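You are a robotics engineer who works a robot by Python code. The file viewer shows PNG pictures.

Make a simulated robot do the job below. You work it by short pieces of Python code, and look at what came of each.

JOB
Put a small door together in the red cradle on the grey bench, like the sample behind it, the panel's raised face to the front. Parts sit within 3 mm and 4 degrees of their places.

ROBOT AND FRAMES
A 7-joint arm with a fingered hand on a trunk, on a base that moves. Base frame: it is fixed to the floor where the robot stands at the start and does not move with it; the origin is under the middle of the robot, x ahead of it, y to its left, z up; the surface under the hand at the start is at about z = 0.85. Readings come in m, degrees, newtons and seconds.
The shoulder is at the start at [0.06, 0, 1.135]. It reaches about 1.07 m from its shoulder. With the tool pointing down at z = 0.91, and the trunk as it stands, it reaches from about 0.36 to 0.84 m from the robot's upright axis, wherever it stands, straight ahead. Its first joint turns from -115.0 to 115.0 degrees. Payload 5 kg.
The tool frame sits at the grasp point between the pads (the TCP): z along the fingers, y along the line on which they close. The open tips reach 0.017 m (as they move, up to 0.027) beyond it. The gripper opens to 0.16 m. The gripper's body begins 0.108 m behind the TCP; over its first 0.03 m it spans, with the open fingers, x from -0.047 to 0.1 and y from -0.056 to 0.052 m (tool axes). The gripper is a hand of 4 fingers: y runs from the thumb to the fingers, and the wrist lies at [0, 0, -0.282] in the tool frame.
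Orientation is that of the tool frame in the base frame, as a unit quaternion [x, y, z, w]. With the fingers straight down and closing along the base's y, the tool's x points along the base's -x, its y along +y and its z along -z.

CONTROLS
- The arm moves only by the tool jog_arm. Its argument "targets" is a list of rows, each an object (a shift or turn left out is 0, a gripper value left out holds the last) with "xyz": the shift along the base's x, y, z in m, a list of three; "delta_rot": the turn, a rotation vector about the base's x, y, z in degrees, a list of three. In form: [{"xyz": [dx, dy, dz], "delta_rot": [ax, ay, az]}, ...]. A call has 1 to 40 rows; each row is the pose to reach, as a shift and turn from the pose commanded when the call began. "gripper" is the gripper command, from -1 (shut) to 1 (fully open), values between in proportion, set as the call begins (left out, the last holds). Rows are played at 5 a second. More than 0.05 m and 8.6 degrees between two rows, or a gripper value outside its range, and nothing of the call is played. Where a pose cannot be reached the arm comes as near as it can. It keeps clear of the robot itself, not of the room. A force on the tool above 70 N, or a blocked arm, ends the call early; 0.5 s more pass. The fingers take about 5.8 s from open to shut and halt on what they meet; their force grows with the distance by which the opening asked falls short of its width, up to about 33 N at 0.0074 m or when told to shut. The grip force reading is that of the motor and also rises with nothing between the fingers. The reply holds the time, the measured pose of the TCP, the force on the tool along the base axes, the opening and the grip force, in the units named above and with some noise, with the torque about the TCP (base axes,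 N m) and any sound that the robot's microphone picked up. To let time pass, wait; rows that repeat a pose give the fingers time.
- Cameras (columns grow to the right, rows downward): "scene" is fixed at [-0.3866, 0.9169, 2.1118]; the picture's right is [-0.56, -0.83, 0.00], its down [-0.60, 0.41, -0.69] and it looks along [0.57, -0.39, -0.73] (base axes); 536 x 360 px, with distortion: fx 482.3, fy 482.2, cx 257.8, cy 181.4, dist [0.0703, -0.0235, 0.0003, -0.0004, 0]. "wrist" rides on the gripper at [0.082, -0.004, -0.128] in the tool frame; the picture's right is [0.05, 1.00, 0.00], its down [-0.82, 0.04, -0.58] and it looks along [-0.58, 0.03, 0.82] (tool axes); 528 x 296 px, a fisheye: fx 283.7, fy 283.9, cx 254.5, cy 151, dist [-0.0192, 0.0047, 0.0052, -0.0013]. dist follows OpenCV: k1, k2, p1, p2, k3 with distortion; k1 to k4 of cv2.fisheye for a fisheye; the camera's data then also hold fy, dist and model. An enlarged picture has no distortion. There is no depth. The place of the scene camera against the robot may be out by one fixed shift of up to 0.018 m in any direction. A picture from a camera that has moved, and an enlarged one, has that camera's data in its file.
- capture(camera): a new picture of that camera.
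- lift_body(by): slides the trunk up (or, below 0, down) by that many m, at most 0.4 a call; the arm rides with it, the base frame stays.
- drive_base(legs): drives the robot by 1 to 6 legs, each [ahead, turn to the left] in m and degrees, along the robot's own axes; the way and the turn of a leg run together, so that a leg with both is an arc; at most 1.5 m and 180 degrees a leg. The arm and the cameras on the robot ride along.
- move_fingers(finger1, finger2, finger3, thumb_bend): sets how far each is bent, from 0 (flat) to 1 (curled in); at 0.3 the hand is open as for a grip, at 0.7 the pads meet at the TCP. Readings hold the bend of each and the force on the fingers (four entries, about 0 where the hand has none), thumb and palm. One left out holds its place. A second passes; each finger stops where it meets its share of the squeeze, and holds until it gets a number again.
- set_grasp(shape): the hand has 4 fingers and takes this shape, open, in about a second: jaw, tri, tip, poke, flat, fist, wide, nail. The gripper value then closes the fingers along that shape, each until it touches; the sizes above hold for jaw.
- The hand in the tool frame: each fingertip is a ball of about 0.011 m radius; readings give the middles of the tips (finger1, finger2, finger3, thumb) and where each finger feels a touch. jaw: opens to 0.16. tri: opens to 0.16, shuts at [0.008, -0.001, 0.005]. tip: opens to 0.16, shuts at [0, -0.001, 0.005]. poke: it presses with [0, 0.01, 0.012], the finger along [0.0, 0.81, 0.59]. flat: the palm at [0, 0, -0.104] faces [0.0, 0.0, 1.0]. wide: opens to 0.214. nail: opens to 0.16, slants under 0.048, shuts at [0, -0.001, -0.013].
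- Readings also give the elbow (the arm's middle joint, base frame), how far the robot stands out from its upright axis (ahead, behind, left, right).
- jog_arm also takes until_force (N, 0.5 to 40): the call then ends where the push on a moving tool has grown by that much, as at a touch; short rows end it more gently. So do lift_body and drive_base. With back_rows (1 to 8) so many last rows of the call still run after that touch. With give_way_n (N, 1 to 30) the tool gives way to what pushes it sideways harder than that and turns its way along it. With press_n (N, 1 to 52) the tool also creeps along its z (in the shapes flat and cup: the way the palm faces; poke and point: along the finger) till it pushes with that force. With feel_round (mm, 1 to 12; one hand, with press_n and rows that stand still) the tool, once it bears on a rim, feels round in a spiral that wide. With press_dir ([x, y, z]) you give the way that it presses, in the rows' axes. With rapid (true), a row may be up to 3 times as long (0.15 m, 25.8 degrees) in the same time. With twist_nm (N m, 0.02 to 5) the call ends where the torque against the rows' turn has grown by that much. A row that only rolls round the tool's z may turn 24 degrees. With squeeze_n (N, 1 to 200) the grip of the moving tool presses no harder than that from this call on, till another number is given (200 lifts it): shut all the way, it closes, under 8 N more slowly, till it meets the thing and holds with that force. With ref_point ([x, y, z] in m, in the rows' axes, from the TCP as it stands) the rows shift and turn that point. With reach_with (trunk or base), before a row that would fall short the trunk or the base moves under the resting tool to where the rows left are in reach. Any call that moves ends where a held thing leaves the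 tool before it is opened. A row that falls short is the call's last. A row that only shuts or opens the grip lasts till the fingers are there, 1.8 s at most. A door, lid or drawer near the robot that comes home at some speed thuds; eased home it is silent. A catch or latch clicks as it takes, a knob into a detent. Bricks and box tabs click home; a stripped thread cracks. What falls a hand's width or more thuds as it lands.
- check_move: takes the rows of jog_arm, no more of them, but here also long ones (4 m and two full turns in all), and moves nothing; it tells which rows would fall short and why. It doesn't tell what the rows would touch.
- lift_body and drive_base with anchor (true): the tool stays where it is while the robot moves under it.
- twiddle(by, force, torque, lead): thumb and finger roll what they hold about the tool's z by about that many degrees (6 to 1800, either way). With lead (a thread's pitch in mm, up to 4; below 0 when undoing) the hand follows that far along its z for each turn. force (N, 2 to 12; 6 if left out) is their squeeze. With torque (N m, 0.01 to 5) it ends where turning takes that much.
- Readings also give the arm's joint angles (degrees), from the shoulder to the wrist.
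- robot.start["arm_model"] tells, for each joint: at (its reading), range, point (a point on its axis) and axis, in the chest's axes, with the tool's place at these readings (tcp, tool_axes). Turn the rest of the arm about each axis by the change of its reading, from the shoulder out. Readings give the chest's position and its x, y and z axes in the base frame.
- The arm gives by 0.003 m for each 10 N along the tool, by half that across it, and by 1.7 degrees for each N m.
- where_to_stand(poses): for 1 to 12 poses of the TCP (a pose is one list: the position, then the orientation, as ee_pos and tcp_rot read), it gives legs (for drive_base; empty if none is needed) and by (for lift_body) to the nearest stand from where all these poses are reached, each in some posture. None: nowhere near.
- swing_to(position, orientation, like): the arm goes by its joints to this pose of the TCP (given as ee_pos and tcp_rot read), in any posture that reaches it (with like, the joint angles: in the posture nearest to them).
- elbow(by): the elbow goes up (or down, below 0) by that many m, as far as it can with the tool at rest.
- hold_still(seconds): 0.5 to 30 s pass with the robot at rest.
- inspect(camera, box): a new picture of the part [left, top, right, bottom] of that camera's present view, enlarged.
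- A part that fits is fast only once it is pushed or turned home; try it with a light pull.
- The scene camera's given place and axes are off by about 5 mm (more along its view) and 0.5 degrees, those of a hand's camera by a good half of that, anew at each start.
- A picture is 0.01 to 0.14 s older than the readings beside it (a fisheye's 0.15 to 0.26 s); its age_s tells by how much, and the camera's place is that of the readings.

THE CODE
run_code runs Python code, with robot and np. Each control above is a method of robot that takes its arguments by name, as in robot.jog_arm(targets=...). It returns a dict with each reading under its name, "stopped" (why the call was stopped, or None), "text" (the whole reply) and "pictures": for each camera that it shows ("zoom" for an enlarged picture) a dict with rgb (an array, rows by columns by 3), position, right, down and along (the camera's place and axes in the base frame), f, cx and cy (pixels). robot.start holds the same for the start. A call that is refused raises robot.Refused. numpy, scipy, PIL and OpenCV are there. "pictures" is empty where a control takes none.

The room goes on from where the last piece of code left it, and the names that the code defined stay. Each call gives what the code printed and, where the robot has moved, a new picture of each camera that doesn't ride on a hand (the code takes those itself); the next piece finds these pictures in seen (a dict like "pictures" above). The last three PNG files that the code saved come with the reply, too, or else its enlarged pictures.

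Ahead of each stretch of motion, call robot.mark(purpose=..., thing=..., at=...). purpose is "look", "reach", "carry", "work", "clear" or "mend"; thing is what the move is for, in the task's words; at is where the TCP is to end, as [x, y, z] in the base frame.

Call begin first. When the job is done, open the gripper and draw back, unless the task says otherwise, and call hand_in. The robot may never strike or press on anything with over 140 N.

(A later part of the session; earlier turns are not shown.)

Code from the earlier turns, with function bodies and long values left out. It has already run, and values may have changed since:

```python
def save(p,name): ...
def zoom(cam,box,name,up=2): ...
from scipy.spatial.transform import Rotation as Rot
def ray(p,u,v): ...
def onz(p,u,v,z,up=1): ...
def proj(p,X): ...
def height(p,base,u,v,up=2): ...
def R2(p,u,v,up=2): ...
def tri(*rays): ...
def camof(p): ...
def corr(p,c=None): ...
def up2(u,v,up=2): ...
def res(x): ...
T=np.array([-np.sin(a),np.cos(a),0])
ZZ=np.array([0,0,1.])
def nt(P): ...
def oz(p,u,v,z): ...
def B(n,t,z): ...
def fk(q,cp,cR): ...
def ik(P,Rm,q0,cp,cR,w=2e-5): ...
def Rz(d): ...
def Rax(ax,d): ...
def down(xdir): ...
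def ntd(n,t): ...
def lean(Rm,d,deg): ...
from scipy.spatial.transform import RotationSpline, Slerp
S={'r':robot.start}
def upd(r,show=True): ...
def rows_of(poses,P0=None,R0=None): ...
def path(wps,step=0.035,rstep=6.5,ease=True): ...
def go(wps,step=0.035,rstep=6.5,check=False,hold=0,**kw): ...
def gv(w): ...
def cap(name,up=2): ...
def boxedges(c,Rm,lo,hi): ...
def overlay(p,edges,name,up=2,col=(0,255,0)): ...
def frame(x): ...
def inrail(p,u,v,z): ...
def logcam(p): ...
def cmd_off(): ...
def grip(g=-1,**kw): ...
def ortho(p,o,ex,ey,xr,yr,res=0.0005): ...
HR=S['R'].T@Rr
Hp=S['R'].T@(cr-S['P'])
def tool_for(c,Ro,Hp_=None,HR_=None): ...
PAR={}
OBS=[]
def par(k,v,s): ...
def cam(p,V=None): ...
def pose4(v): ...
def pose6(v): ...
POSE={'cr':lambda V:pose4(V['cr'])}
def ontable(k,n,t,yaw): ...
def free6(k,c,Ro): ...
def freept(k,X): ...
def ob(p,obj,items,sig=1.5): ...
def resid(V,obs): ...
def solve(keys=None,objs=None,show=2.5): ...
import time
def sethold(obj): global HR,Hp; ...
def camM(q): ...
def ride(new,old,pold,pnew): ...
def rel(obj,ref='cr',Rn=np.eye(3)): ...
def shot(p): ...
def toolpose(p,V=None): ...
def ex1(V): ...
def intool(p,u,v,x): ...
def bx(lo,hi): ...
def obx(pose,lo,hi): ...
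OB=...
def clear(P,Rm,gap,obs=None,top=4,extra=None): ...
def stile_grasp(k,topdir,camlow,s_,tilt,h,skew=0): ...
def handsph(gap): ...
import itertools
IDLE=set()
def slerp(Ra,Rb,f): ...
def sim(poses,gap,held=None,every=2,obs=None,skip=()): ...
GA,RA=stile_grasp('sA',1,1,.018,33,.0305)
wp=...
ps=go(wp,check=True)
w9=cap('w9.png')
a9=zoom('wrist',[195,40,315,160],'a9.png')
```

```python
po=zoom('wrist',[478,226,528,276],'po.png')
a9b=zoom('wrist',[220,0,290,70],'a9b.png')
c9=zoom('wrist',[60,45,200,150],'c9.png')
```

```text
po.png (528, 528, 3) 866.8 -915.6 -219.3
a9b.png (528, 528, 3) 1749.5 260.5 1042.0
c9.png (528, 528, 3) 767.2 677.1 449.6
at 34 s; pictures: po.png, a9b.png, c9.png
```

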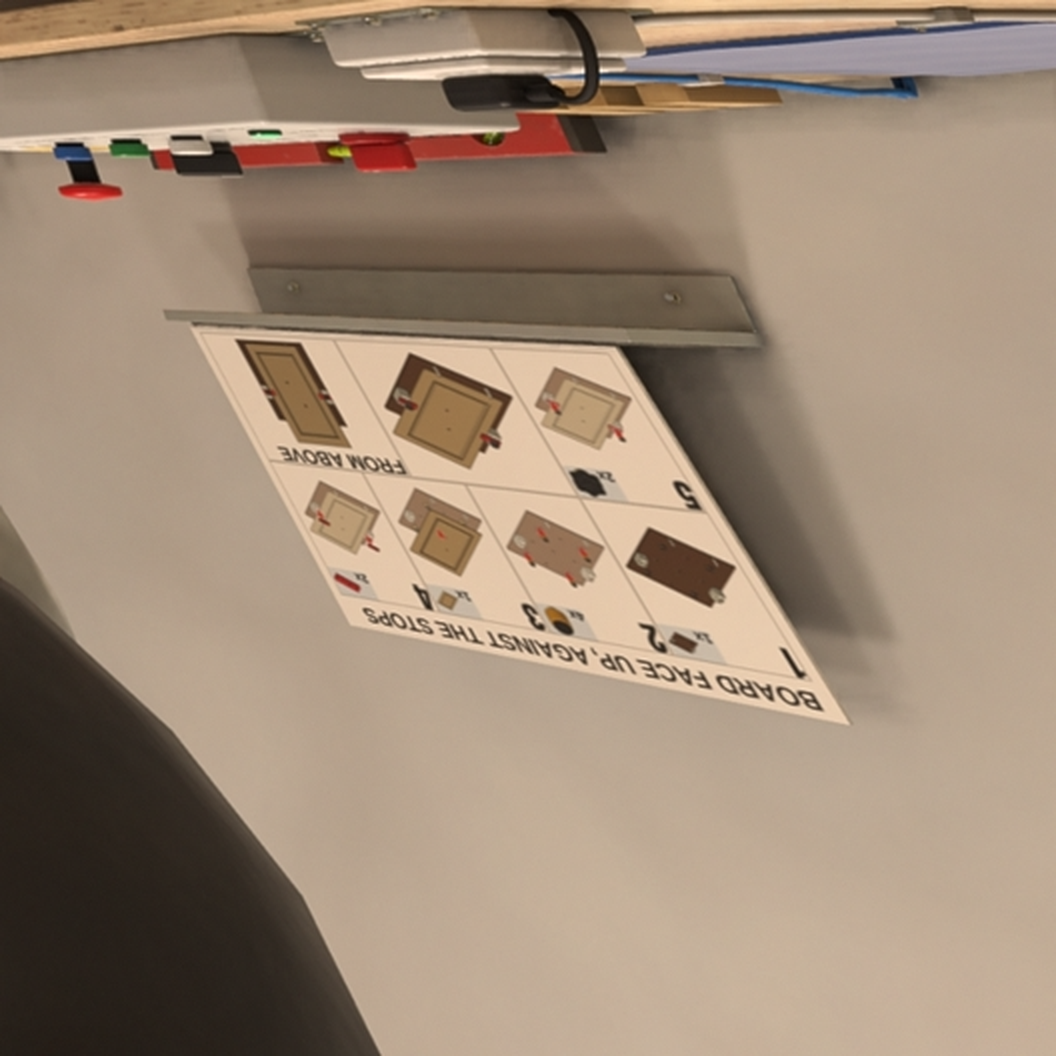

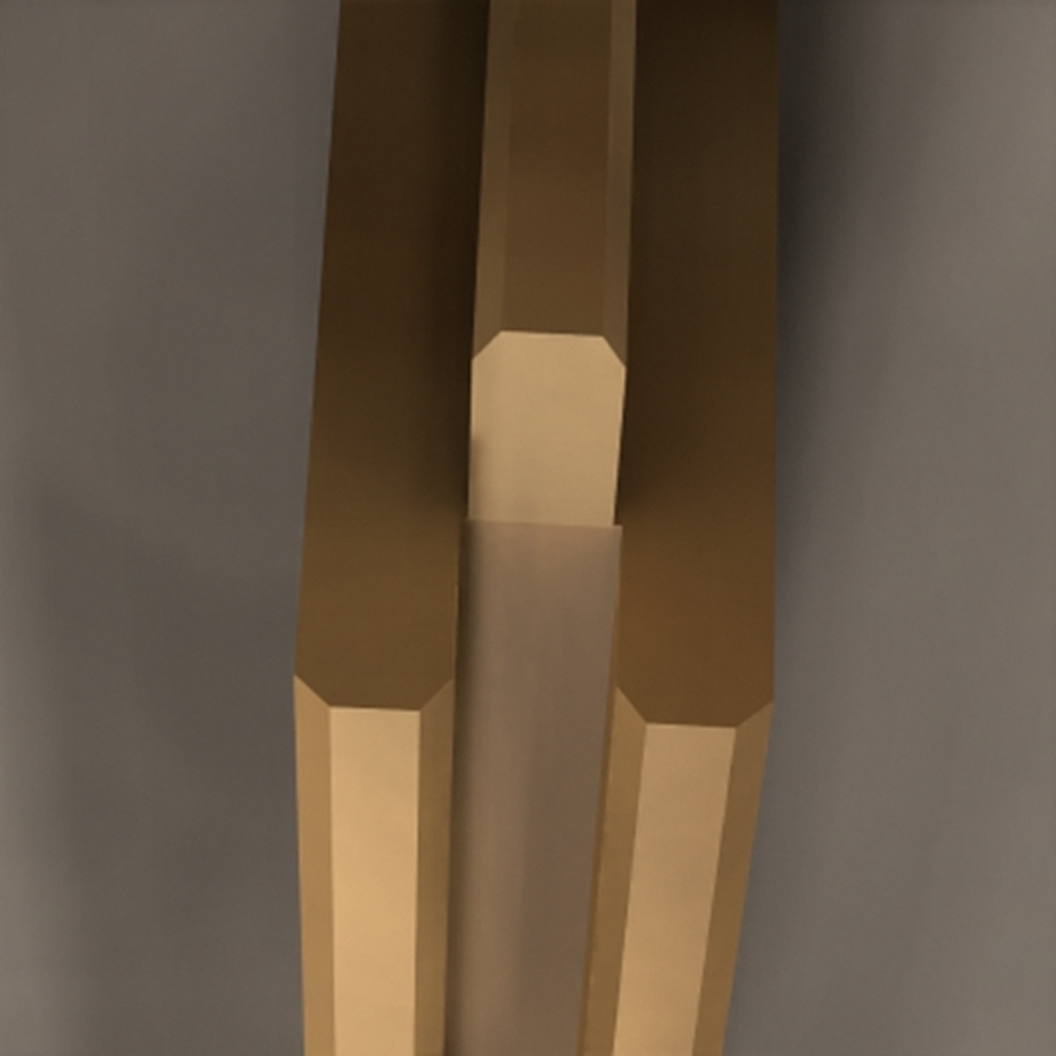

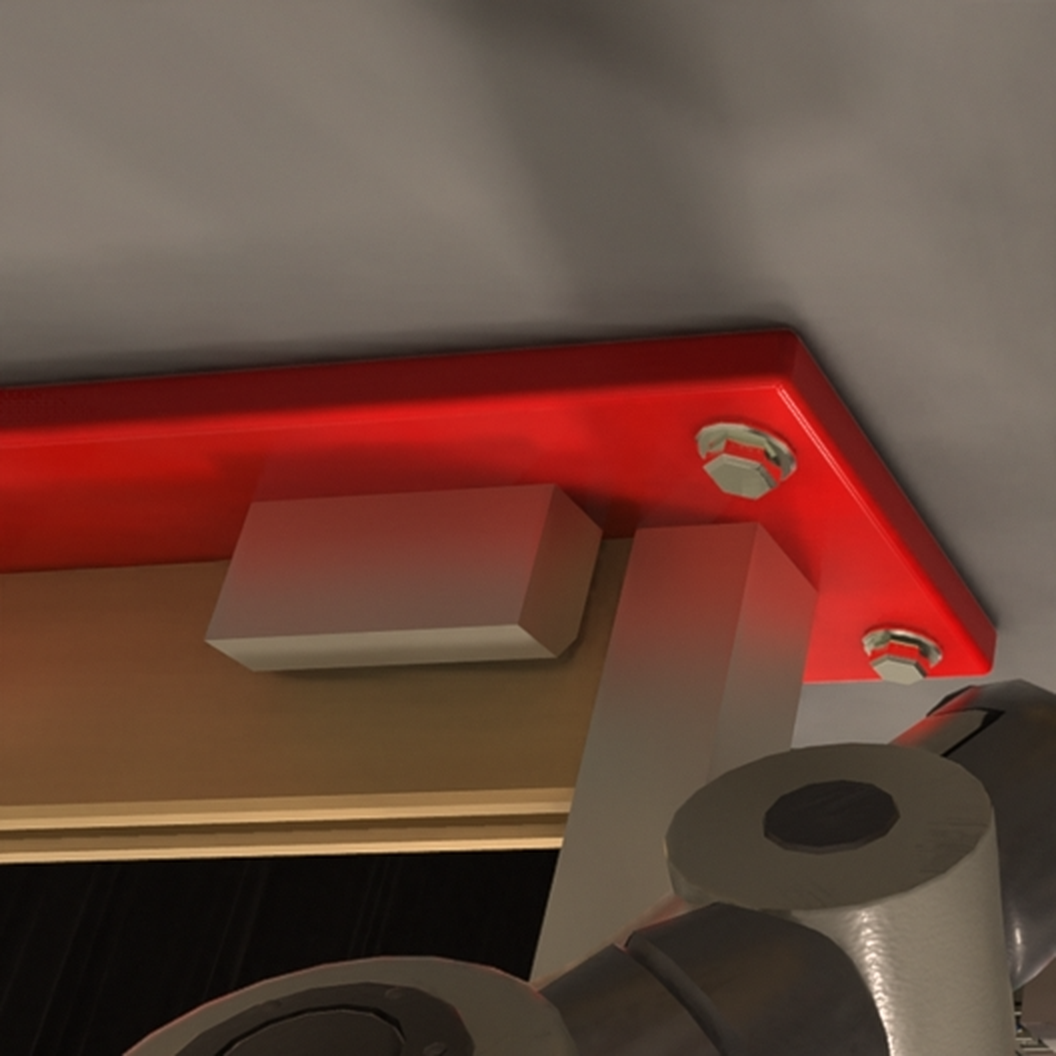

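```python
par('tc',.001,.001)
ob(a9,'sA',[(372,46,'Ls,W,H-ch'),(396,65,'Ls,W-ch,H'),(457,68,'Ls,gw+ch,H'),(606,76,'Ls,-gw-ch,H'),(666,79,'Ls,-W+ch,H'),(691,62,'Ls,-W,H-ch'),(408,837,'-Ls,W-ch,H'),(443,838,'-Ls,gw+ch,H'),(530,842,'-Ls,-gw-ch,H'),(564,844,'-Ls,-W+ch,H'),(469,791,'-Ls-tl,tw-tc,H-gd'),(505,793,'-Ls-tl,-tw+tc,H-gd')])
ob(a9b,'sA',[(502,331,'Ls+tl,tw-tc,H-gd'),(602,336,'Ls+tl,-tw+tc,H-gd'),(472,361,'Ls+tl-tc,tw,H-gd'),(626,368,'Ls+tl-tc,-tw,H-gd'),(294,675,'Ls,W,H-ch'),(773,700,'Ls,-W,H-ch'),(454,680,'Ls,gw,H-ch'),(617,688,'Ls,-gw,H-ch'),(621,526,'Ls,-gw,H-gd'),(340,0,'Ls,W,0',2),(778,20,'Ls,-W,0',2)],2)
ob(c9,'cr',[(253,502,'-g0,-go,0'),(554,484,'-g1,-go,0'),(205,639,'-g0,-go,hg'),(517,624,'-g1,-go,hg'),(250,670,'-g0,-gi-cg,hg'),(559,657,'-g1,-gi-cg,hg'),(602,529,'-g1,-gi,0'),(637,528,'-Lp,-wp,0'),(757,521,'-Lp-dp,-wp,0'),(531,975,'-Lp,-wp,.1',2)],2)
OBS[:]=[o for o in OBS if not (o[1] in('sA','sB') and o[4].endswith((',ch','W-ch,0')))]
t0=time.time();sd=solve();print(time.time()-t0)
for k in ['scene','wrist','zt','L','H','W','gw','gd','ch','Ls','tl','tw','tc','Lp','hp','cr','sA']+[k for k in PAR if k.startswith('shot')]: print(k,PAR[k]*1000,sd[k]*1000)
P_,R_=toolpose(a9);print(nt(P_),nt(S['P']),nt(np.degrees(Rot.from_matrix(R_@S['R'].T).as_rotvec())))
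```

```text
cost 99.4 n 257
9.602011680603027
scene [-1.6718 12.4776  7.7098 -1.23    4.8351 -2.0727] [1.9414 2.1542 3.1842 0.9824 1.2468 1.3497]
wrist [ 1.7617 -0.2194  0.8668 -1.5619 -2.2693 -1.3   ] [0.5785 1.5026 1.1915 2.0639 2.0857 2.0338]
zt [852.1972] [1.8667]
L [139.7705] [0.3666]
H [44.0915] [0.2883]
W [9.5032] [0.0461]
gw [3.0899] [0.0292]
gd [9.8906] [0.0782]
ch [1.4147] [0.0237]
Ls [55.0937] [0.1947]
tl [9.1152] [0.0978]
tw [3.0395] [0.0607]
tc [1.1874] [0.0695]
Lp [140.5441] [0.3435]
hp [180.9045] [0.567]
cr [393.9161 340.1254 861.1216  -2.5996] [0.686  0.9978 1.8315 1.7481]
sA [  423.6952    85.5104 -1748.159 ] [0.6692 0.8614 2.8769]
shot(0.1615, 0.5177, 1.2884) [-0.5656  0.064  -2.7442  2.4523 -0.3597  0.9436] [0.5944 0.6586 0.8217 2.1511 1.9221 1.9244]
shot(0.4501, 0.0305, 1.3706) [-0.8925  0.11    0.6621  1.4417 -1.4041 -1.3499] [1.0943 1.0117 0.8265 2.3365 2.2894 2.0941]
shot(0.8295, 0.1123, 1.0713) [ 0.2009 -1.17    0.4883  5.4955 -0.3552  1.0715] [1.0429 1.1099 1.022  3.7152 2.5397 2.4617]
shot(0.159, 0.5207, 1.1974) [ 0.1704  0.7155  0.7732 -6.1725  6.5071  0.2407] [0.5611 0.6441 0.748  2.2901 1.9373 1.9116]
shot(0.1603, 0.5203, 1.0385) [ 0.4457  0.8538 -0.9466 -5.7735 -1.7293 -2.8879] [0.6103 0.7447 0.9357 3.0337 2.4285 2.2491]
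shot(0.1593, 0.5207, 1.0113) [ 0.4756 -0.2152  0.0946  1.0438 -1.9126 -0.5017] [0.6597 0.7297 0.7533 3.1093 2.9109 2.3759]
shot(0.1592, 0.5206, 1.011) [ 0.2147 -0.5055  0.3593 -0.6736 -2.0023 -0.583 ] [0.637  0.737  0.8146 2.7893 2.4323 2.1827]
shot(0.5059, 0.3044, 0.9971) [ 0.1862  0.0332  0.6584 -0.9283 -1.9278  1.0615] [0.9411 0.8483 0.9305 2.6304 2.7283 2.2292]
[0.4492 0.0809 0.9359] [0.4514 0.0789 0.9369] [-0.1236  0.2004 -0.0476]
at 34 s; pictures: none, as the robot has not moved
```

```python
def fuse(p,w=0.6):
    P_,R_=toolpose(p); S['P']=S['P']*(1-w)+P_*w; S['R']=slerp(S['R'],R_,w)
fuse(a9,1)
GA,RA=stile_grasp('sA',1,1,.020,31.5,.029)
r=go([(GA+ZZ*0.025,RA),(GA,RA)],step=0.006,until_force=4)
w10=cap('w10.png'); logcam(w10); overlay(w10,boxedges(*POSE['sA'](PAR),[-.055,-.0095,0],[.055,.0095,.044]),'w10.png')
s10=zoom('scene',[250,180,340,240],'s10.png')
```

```text
t 36.6 stop None nt [0.4468 0.0791 0.8877] F [-0.8  0.5  0.1] M [-0.01  0.   -0.01] gap 0.0418 gf 0.1 ff [0.0, 0.0, 0.0, 0.1, 0.0, 0.0] q [5.0, 36.1, -17.4, 110.2, -4.9, 79.8, 67.8]
  err mm [ 1.  -1.8  2.2] deg [-0.02 -0.26 -0.01]
cam in tool [ 0.0825 -0.0062 -0.1289] [-28.1959 -26.7793  84.0394]
s10.png (357, 536, 3) 2875.7 46.6 8.3
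at 37 s; pictures: scene, w10.png, s10.png
```

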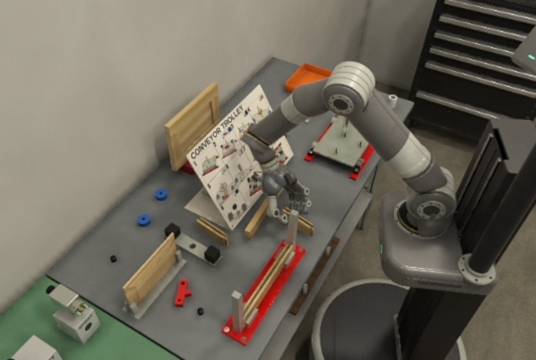

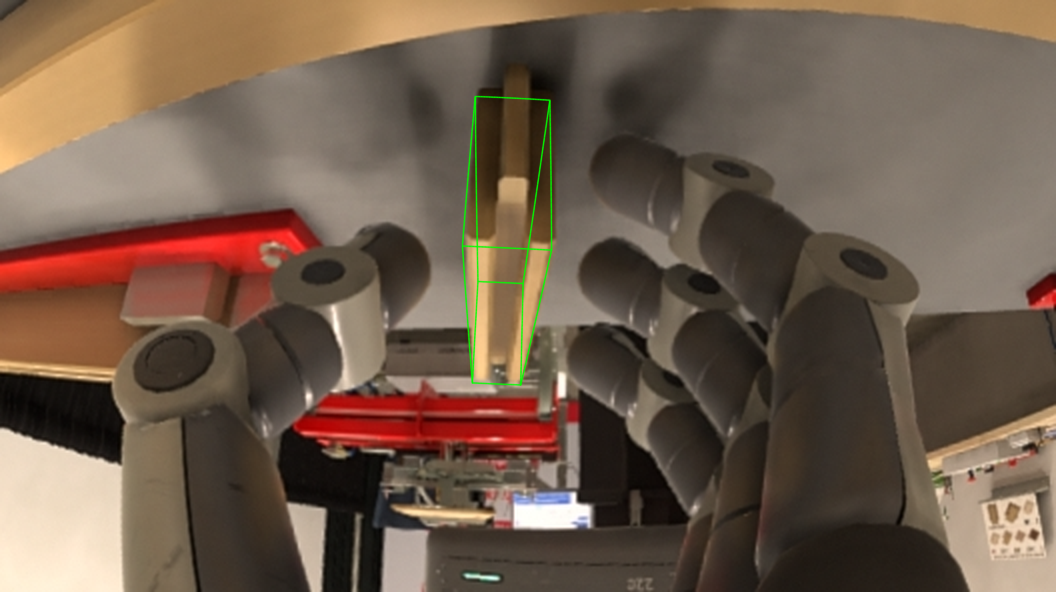

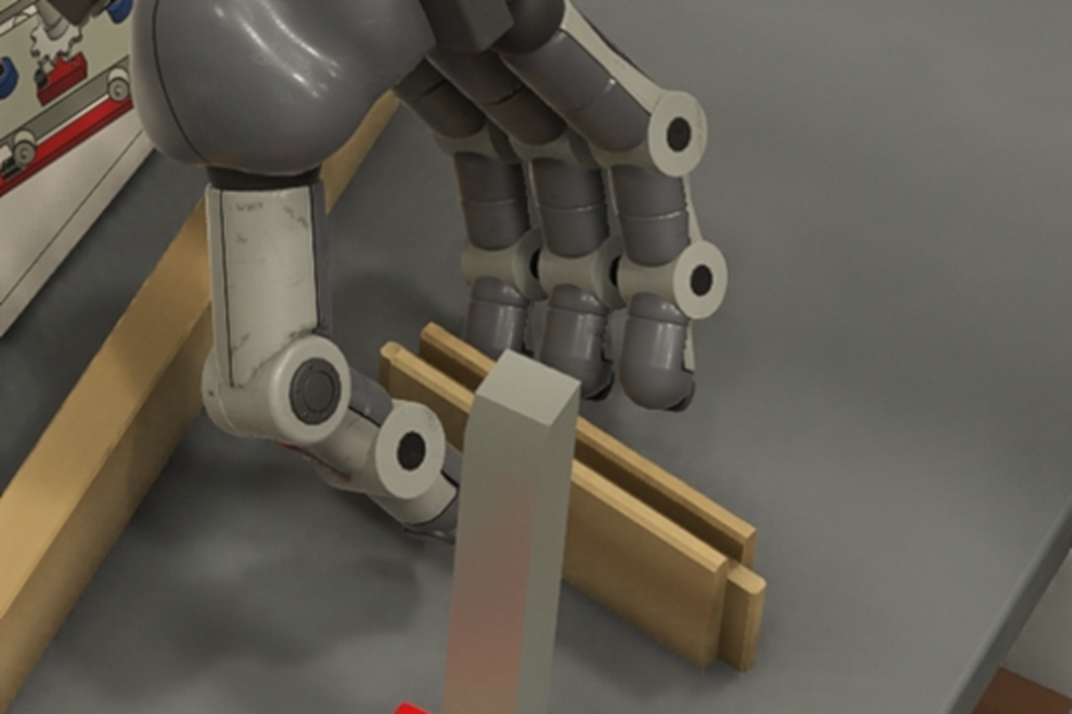

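```python
a10=zoom('wrist',[170,25,340,195],'a10.png')
```

```text
a10.png (528, 528, 3) 790.6 262.1 395.5
at 37 s; pictures: a10.png
```

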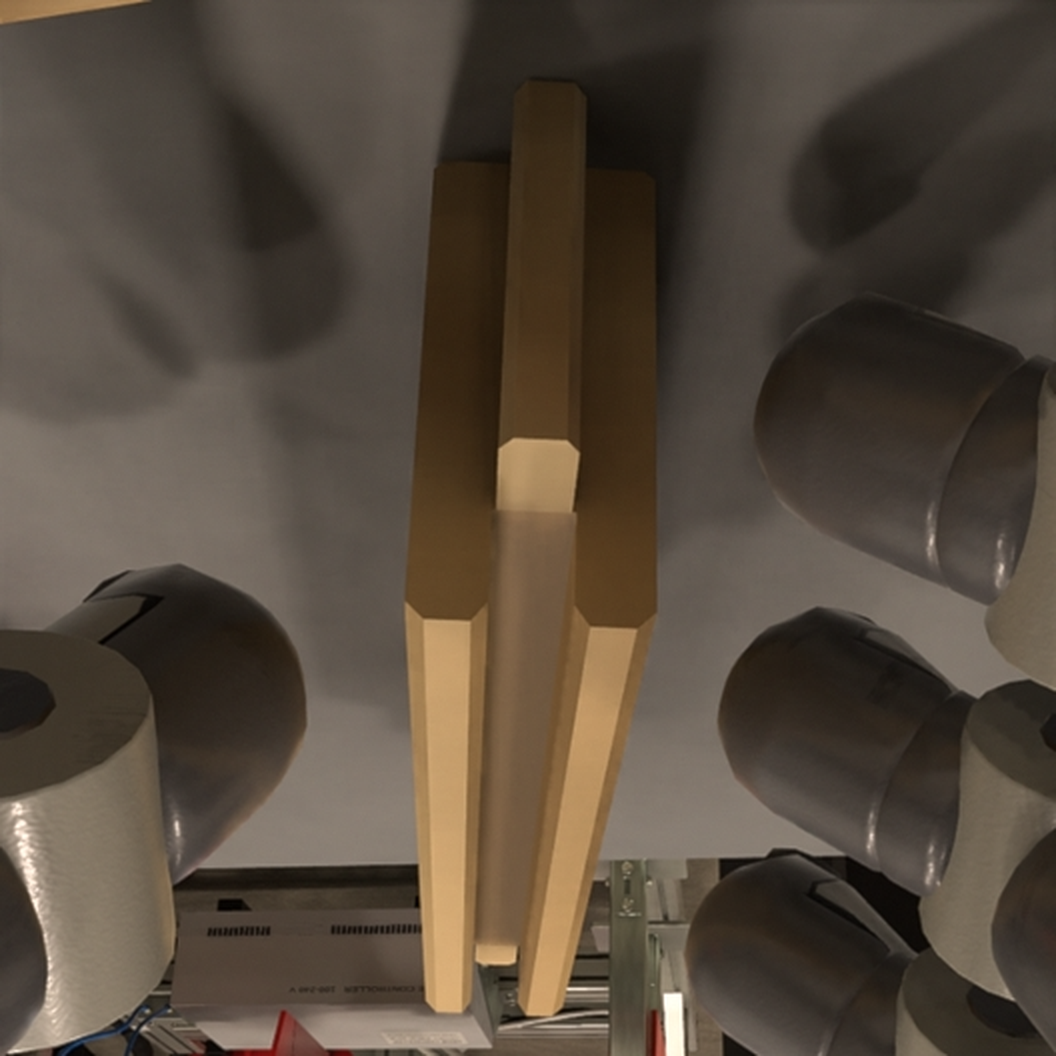

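```python
ob(a10,'sA',[(405,601,'Ls,W,H-ch'),(423,618,'Ls,W-ch,H'),(470,621,'Ls,gw+ch,H'),(589,626,'Ls,-gw-ch,H'),(637,629,'Ls,-W+ch,H'),(657,613,'Ls,-W,H-ch'),(435,1012,'-Ls,W-ch,H'),(462,1013,'-Ls,gw+ch,H'),(528,1016,'-Ls,-gw-ch,H'),(555,1017,'-Ls,-W+ch,H'),(514,438,'Ls+tl,tw-tc,H-gd'),(567,440,'Ls+tl,-tw+tc,H-gd'),(529,80,'Ls+tl,tw-tc,0'),(574,83,'Ls+tl,-tw+tc,0'),(480,162,'Ls,0,0',1),(620,170,'Ls,0,0',1),(432,200,'Ls,W,0',2),(656,210,'Ls,-W,0',2)],2)
solve([shot(a10)],['sA']);print(PAR[shot(a10)]*1000)
def tips_in(obj,p):
    P_,R_=toolpose(p);c,Ro=POSE[obj](PAR);X=P_+np.array(S['r']['fingertips'])@R_.T;print(((X-c)@Ro*1000).round(1));print((proj(cam(p),X)*2+.5).round(0))
tips_in('sA',a10)
```

```text
cost 25.2 n 56
[-0.8226  0.4067  2.9944 -3.4418 -1.7854 -0.7924]
[[ 43.7 -28.9  15.6]
 [ 18.9 -29.3  31.5]
 [ -7.2 -30.1  47. ]
 [ 19.7  33.2  34.1]]
[[861. 418.]
 [815. 705.]
 [778. 937.]
 [174. 696.]]
at 37 s; pictures: none, as the robot has not moved
```

```python
c,Ro=POSE['sA'](PAR); d=list(map(float,-ZZ*0.0027-Ro[:,1]*0.0012))
r=upd(robot.jog_arm(targets=[{'xyz':d}]*8,gripper=-1)); print(r['fingertips'],r.get('touch'))
a11=zoom('wrist',[170,30,340,200],'a11.png')
```

```text
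t 38.7 stop None nt [0.4474 0.0802 0.886 ] F [ 0.3 -0.7  0.3] M [-0.02  0.05  0.02] gap 0.0171 gf 33.2 ff [7.9, 8.5, 7.1, 0.1, 23.4, 0.0] q [5.0, 36.4, -17.4, 110.4, -4.6, 79.3, 67.8]
[[0.0303, 0.0142, 0.0052], [0.0, 0.0149, 0.0063], [-0.0295, 0.0146, 0.0042], [0.0, -0.0218, 0.0036]] [[0.0294, 0.0054, 0.0057], [0.0001, 0.0073, 0.0049], [-0.0277, 0.008, 0.0093], [0.0006, -0.0112, 0.0035]]
a11.png (528, 528, 3) 795.0 262.1 379.9
at 39 s; pictures: scene, a11.png
```

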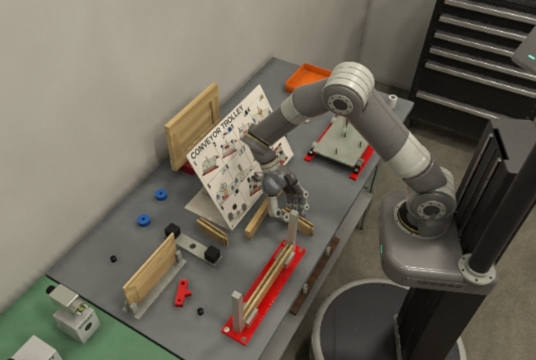

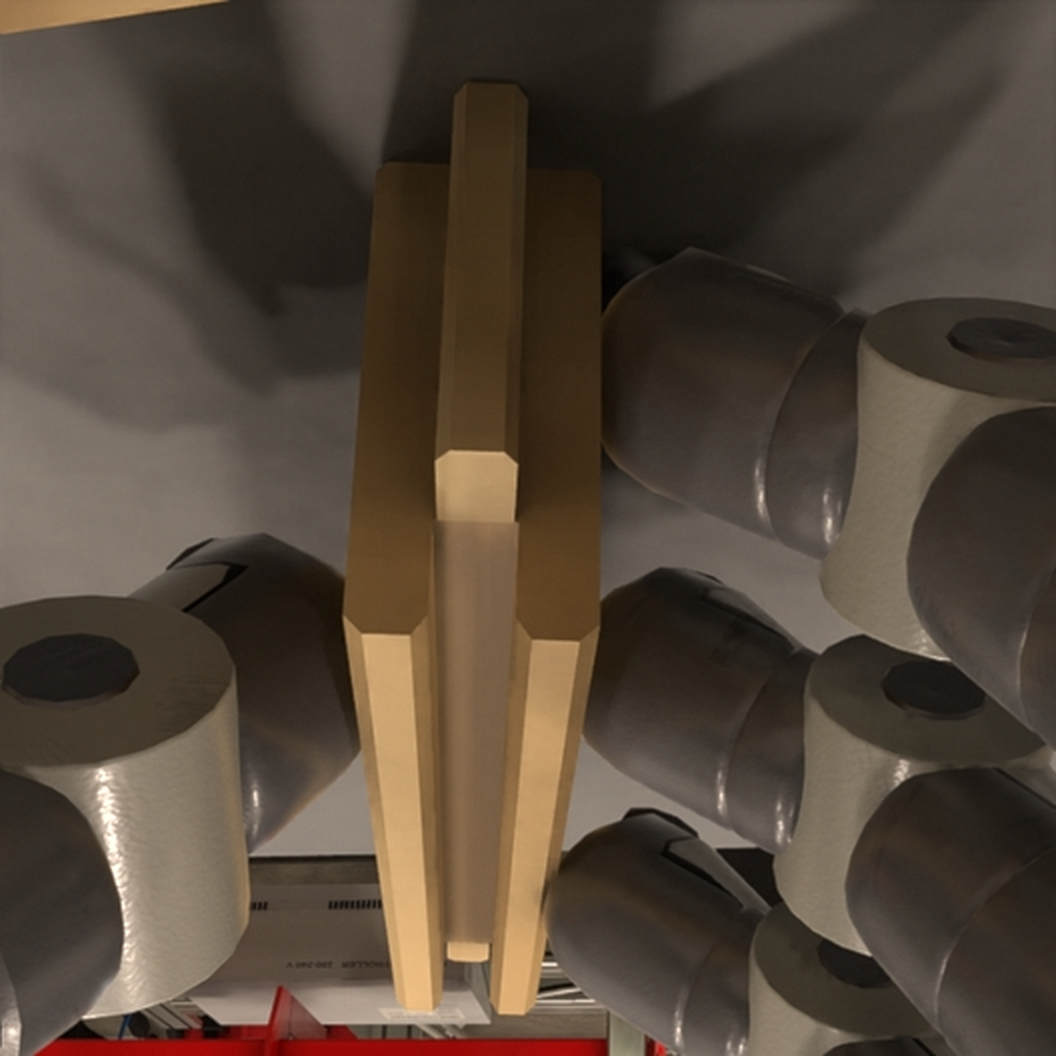

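```python
free6('hA',*POSE['sA'](PAR))
ob(a11,'hA',[(343,616,'Ls,W,H-ch'),(361,633,'Ls,W-ch,H'),(409,636,'Ls,gw+ch,H'),(532,640,'Ls,-gw-ch,H'),(580,642,'Ls,-W+ch,H'),(600,627,'Ls,-W,H-ch'),(406,1009,'-Ls,W-ch,H'),(434,1010,'-Ls,gw+ch,H'),(499,1013,'-Ls,-gw-ch,H'),(526,1014,'-Ls,-W+ch,H'),(450,450,'Ls+tl,tw-tc,H-gd'),(505,452,'Ls+tl,-tw+tc,H-gd'),(469,82,'Ls+tl,tw-tc,0'),(515,84,'Ls+tl,-tw+tc,0'),(420,163,'Ls,0,0',1),(560,170,'Ls,0,0',1),(374,200,'Ls,W,0',2),(602,210,'Ls,-W,0',2)],2)
solve(['hA'],['hA']);rel('hA','sA');fuse(a11,1);sethold('hA');print(Hp)
CR,FCr=POSE['cr'](PAR);D=lambda k:PAR[k][0]
RL=np.array([[0,0,1],[0,1,0],[-1,0,0]],float).T; RR=np.array([[0,0,1],[0,-1,0],[1,0,0]],float).T
def stile_at(side,dx,dz,dy=0): return tool_for(CR+FCr@np.array([side*(D('Lp')-dx),dy,D('H')+D('Ls')+dz]),FCr@(RL if side>0 else RR))
Pf,Rf=stile_at(1,0.006,0.019);print(nt(Pf))
OB.pop('sA',None)
heldS=np.array([[x,y,z] for x in np.linspace(-.064,.064,6) for y in (-.0095,.0095) for z in (0,.044)])
R0=S['R'].copy()
wp=[(S['P']+ZZ*.05,R0),(B(.45,.11,1.06),slerp(R0,Rf,.2)),(B(.455,.24,1.135),slerp(R0,Rf,.52)),(B(.41,.41,1.085),slerp(R0,Rf,.9)),(Pf+ZZ*.03-T*.006,Rf),(Pf,Rf)]
ps=go(wp,step=.03,rstep=6,check=True);sim(ps,.0175,heldS)
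```

```text
cost 4.0 n 18
hA in sA [1.19 2.73 2.05] [ 0.26 -0.29  0.37]
[-0.0016 -0.0032  0.0389]
[0.3973 0.4424 1.001 ]
26 every row is in reach
fingertips at the last pose, as now bent (base frame): [[0.177, 0.593, 1.022], [0.185, 0.579, 0.996], [0.191, 0.564, 0.971], [0.153, 0.561, 0.998]]
0 [0.446 0.081 0.901] [  4.  35. -18. 110.  -6.  81.  68.] 0.0 [(15.6, 'table', 'held'), (39.9, 'card', 'cam'), (41.5, 'top', 'held')]
2 [0.446 0.082 0.96 ] [  4.  27. -18. 111. -10.  86.  65.] 0.0 [(51.4, 'top', 'held'), (70.6, 'table', 'held'), (72.2, 'postR', 'th1')]
4 [0.448 0.094 1.018] [  4.  17. -17. 113. -11.  88.  59.] 0.0 [(62.8, 'postR', 'th1'), (100.4, 'top', 'held'), (112.8, 'rail', 'held')]
6 [0.45  0.113 1.064] [  4.  10. -15. 114. -10.  88.  52.] 0.0 [(50.2, 'postR', 'held'), (131.1, 'rail', 'held'), (146.5, 'top', 'f10')]
8 [0.453 0.143 1.096] [  3.   5. -14. 115.  -7.  86.  46.] 0.0 [(22.1, 'postR', 'held'), (139.8, 'rail', 'held'), (167.7, 'plate', 'held')]
10 [0.456 0.185 1.121] [  1.   1. -12. 115.  -1.  82.  41.] 0.0 [(7.1, 'postR', 'held'), (144.7, 'rail', 'held'), (183.0, 'plate', 'held')]
12 [0.456 0.228 1.134] [ -1.  -2. -10. 117.   6.  75.  35.] 0.0 [(28.0, 'postR', 'held'), (149.4, 'rail', 'held'), (189.2, 'plate', 'held')]
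14 [0.451 0.27  1.133] [ -3.  -3.  -9. 121.  16.  67.  26.] 0.0 [(46.9, 'postR', 'held'), (143.4, 'rail', 'held'), (182.8, 'plate', 'held')]
16 [0.441 0.316 1.125] [ -5.  -3.  -7. 125.  28.  59.  14.] 0.0 [(83.4, 'postR', 'held'), (131.9, 'rail', 'held'), (148.2, 'postL', 'held')]
18 [0.428 0.361 1.111] [ -7.  -1.  -6. 129.  44.  52.  -2.] 0.0 [(98.3, 'postL', 'held'), (116.2, 'postR', 'f32'), (116.2, 'rail', 'held')]
20 [0.414 0.399 1.092] [ -9.   2.  -4. 132.  61.  49. -26.] 0.0 [(53.9, 'postL', 'held'), (97.4, 'rail', 'held'), (113.3, 'postR', 'body')]
22 [0.401 0.428 1.056] [ -8.   9.  -2. 135.  79.  52. -55.] 0.0 [(20.8, 'postL', 'held'), (63.2, 'rail', 'held'), (94.9, 'postR', 'body')]
24 [0.397 0.441 1.01 ] [ -8.  18.  -1. 136.  88.  56. -74.] 0.0 [(7.2, 'postL', 'held'), (18.6, 'rail', 'held'), (51.0, 'postR', 'wrist')]
25 [0.397 0.442 1.001] [ -8.  19.  -1. 136.  89.  57. -76.] 0.0 [(5.9, 'postL', 'held'), (9.9, 'rail', 'held'), (43.5, 'postR', 'wrist')]
at 39 s; pictures: scene
```

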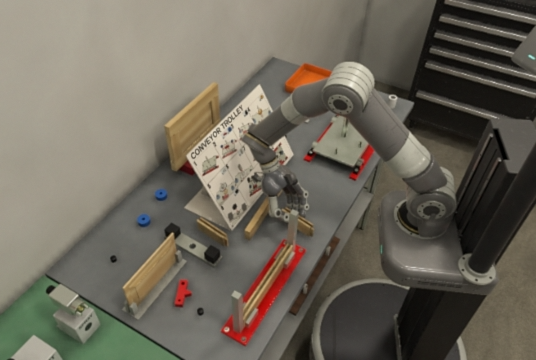

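```python
Pf,Rf=stile_at(1,0.008,0.020)
wp=[(S['P']+ZZ*.05,R0),(B(.462,.105,1.075),slerp(R0,Rf,.22)),(B(.47,.235,1.155),slerp(R0,Rf,.56)),(B(.415,.39,1.10),slerp(R0,Rf,.93)),(Pf+ZZ*.03-T*.008,Rf),(Pf,Rf)]
ps=go(wp,step=.028,rstep=6,check=True)
mn=min(clear(P,Rm,.0175,{k:OB[k] for k in ['postR','card','top']},1,(['held']*len(heldS),P+(Hp+heldS@HR.T)@Rm.T,np.zeros(len(heldS))))[0] for P,Rm in ps);print(mn);assert mn[0]>25
robot.mark(purpose='carry',thing='first upright of the door',at=list(map(float,stile_at(1,0.0005,0)[0])))
r=go(wp,step=.028,rstep=6,hold=2)
w12=cap('w12.png');logcam(w12)
a12=zoom('wrist',[170,30,340,200],'a12.png')
s12=zoom('scene',[200,270,305,340],'s12.png')
```

```text
28 every row is in reach
fingertips at the last pose, as now bent (base frame): [[0.178, 0.591, 1.023], [0.185, 0.577, 0.997], [0.192, 0.562, 0.972], [0.154, 0.56, 0.999]]
(25.5, 'postR', 'held')
t 44.8 stop None nt [0.3987 0.439  0.9987] F [ 0.4 -0.3 -1.1] M [-0.01  0.02  0.02] gap 0.0164 gf 32.7 ff [10.2, 10.4, 8.4, 0.0, 28.0, 0.1] q [-7.7, 19.3, -1.1, 135.7, 88.3, 57.1, -75.9]
  err mm [ 1.4 -1.3 -3.3] deg [-0.17 -0.14  0.21]
cam in tool [ 0.081  -0.0042 -0.1272] [-28.0705 -26.7409  84.2284]
a12.png (528, 528, 3) 795.0 262.1 379.9
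s12.png (357, 536, 3) 2468.4 294.8 -450.3
at 45 s; pictures: scene, w12.png, a12.png, s12.png
```

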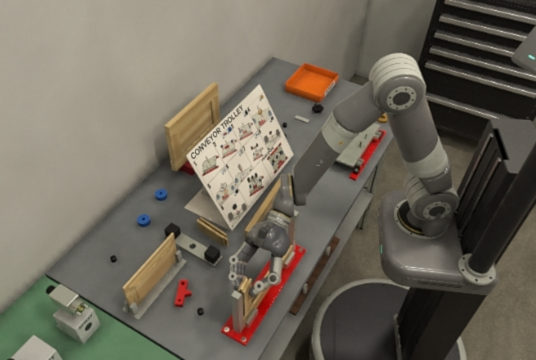

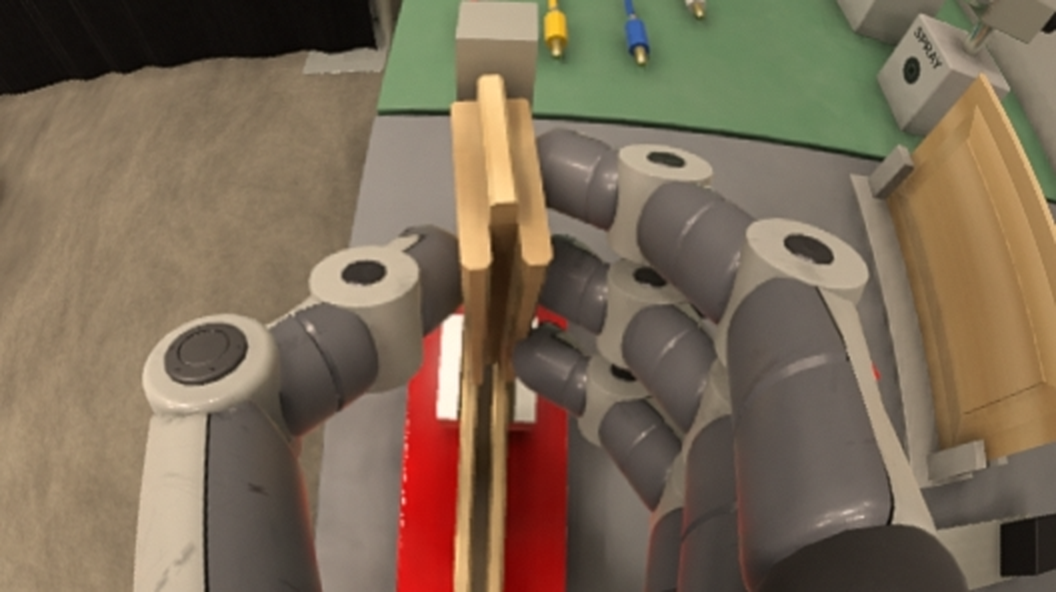

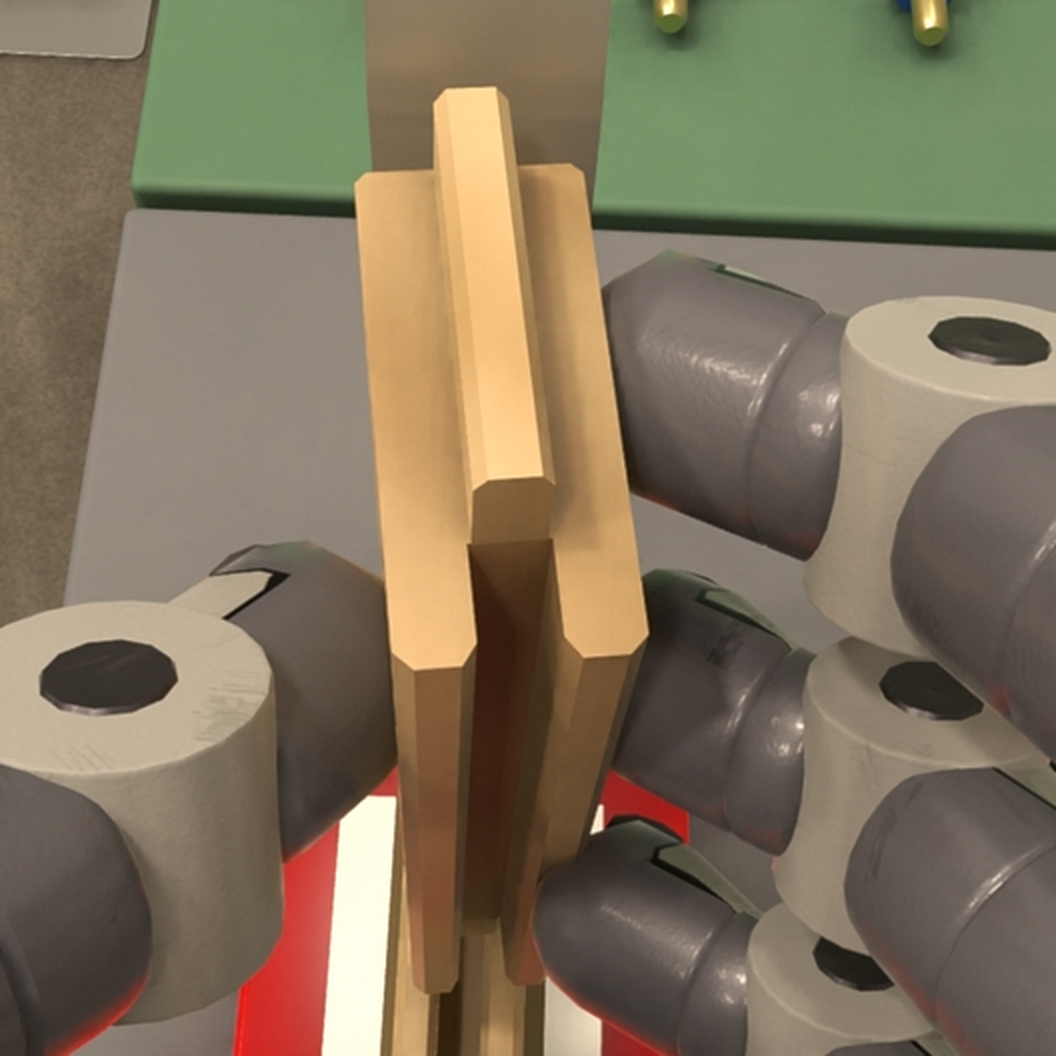

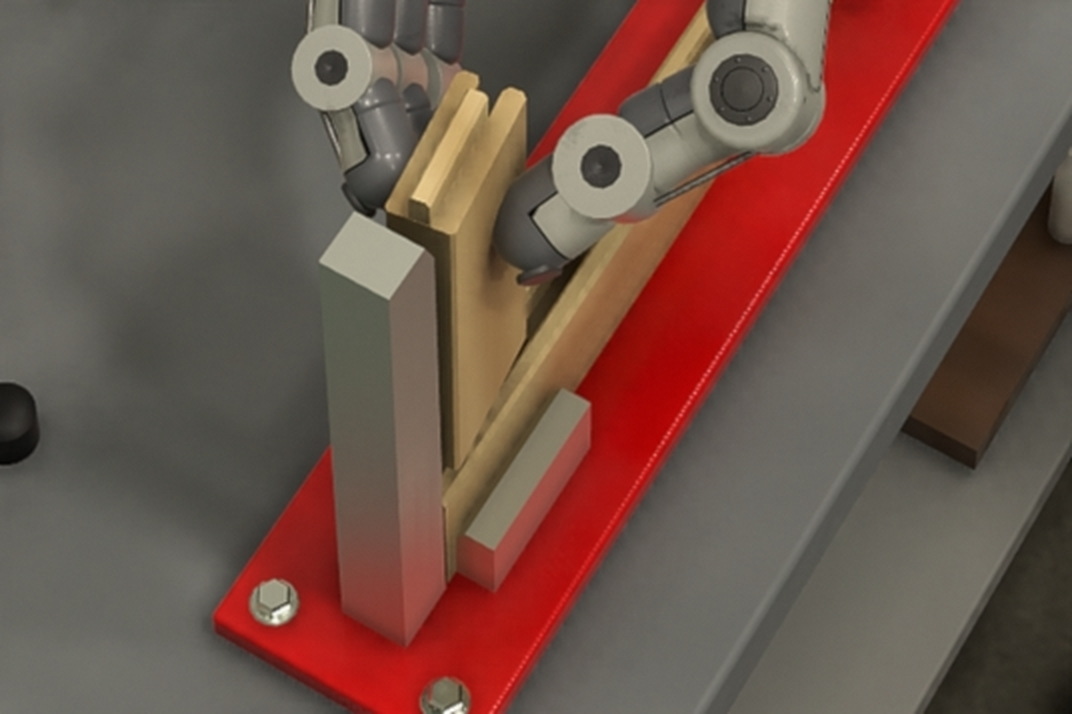

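```python
c12=zoom('wrist',[185,150,305,270],'c12.png')
p12=zoom('wrist',[205,0,295,90],'p12.png')
n12=zoom('wrist',[410,20,528,270],'n12.png')
print(S['r']['fingertips'],S['r']['touch'])
```

```text
c12.png (528, 528, 3) 1143.6 306.9 4.0
p12.png (528, 528, 3) 1386.5 289.1 830.9
n12.png (528, 528, 3) 346.7 -135.2 279.7
[[0.0298, 0.0124, 0.0067], [0.0, 0.0149, 0.0063], [-0.0299, 0.0141, 0.0054], [0.0, -0.0218, 0.0036]] [[0.0302, 0.0062, 0.0057], [-0.0001, 0.0078, 0.0045], [-0.0278, 0.0082, 0.0093], [0.0008, -0.0115, 0.004]]
at 45 s; pictures: c12.png, p12.png, n12.png
```

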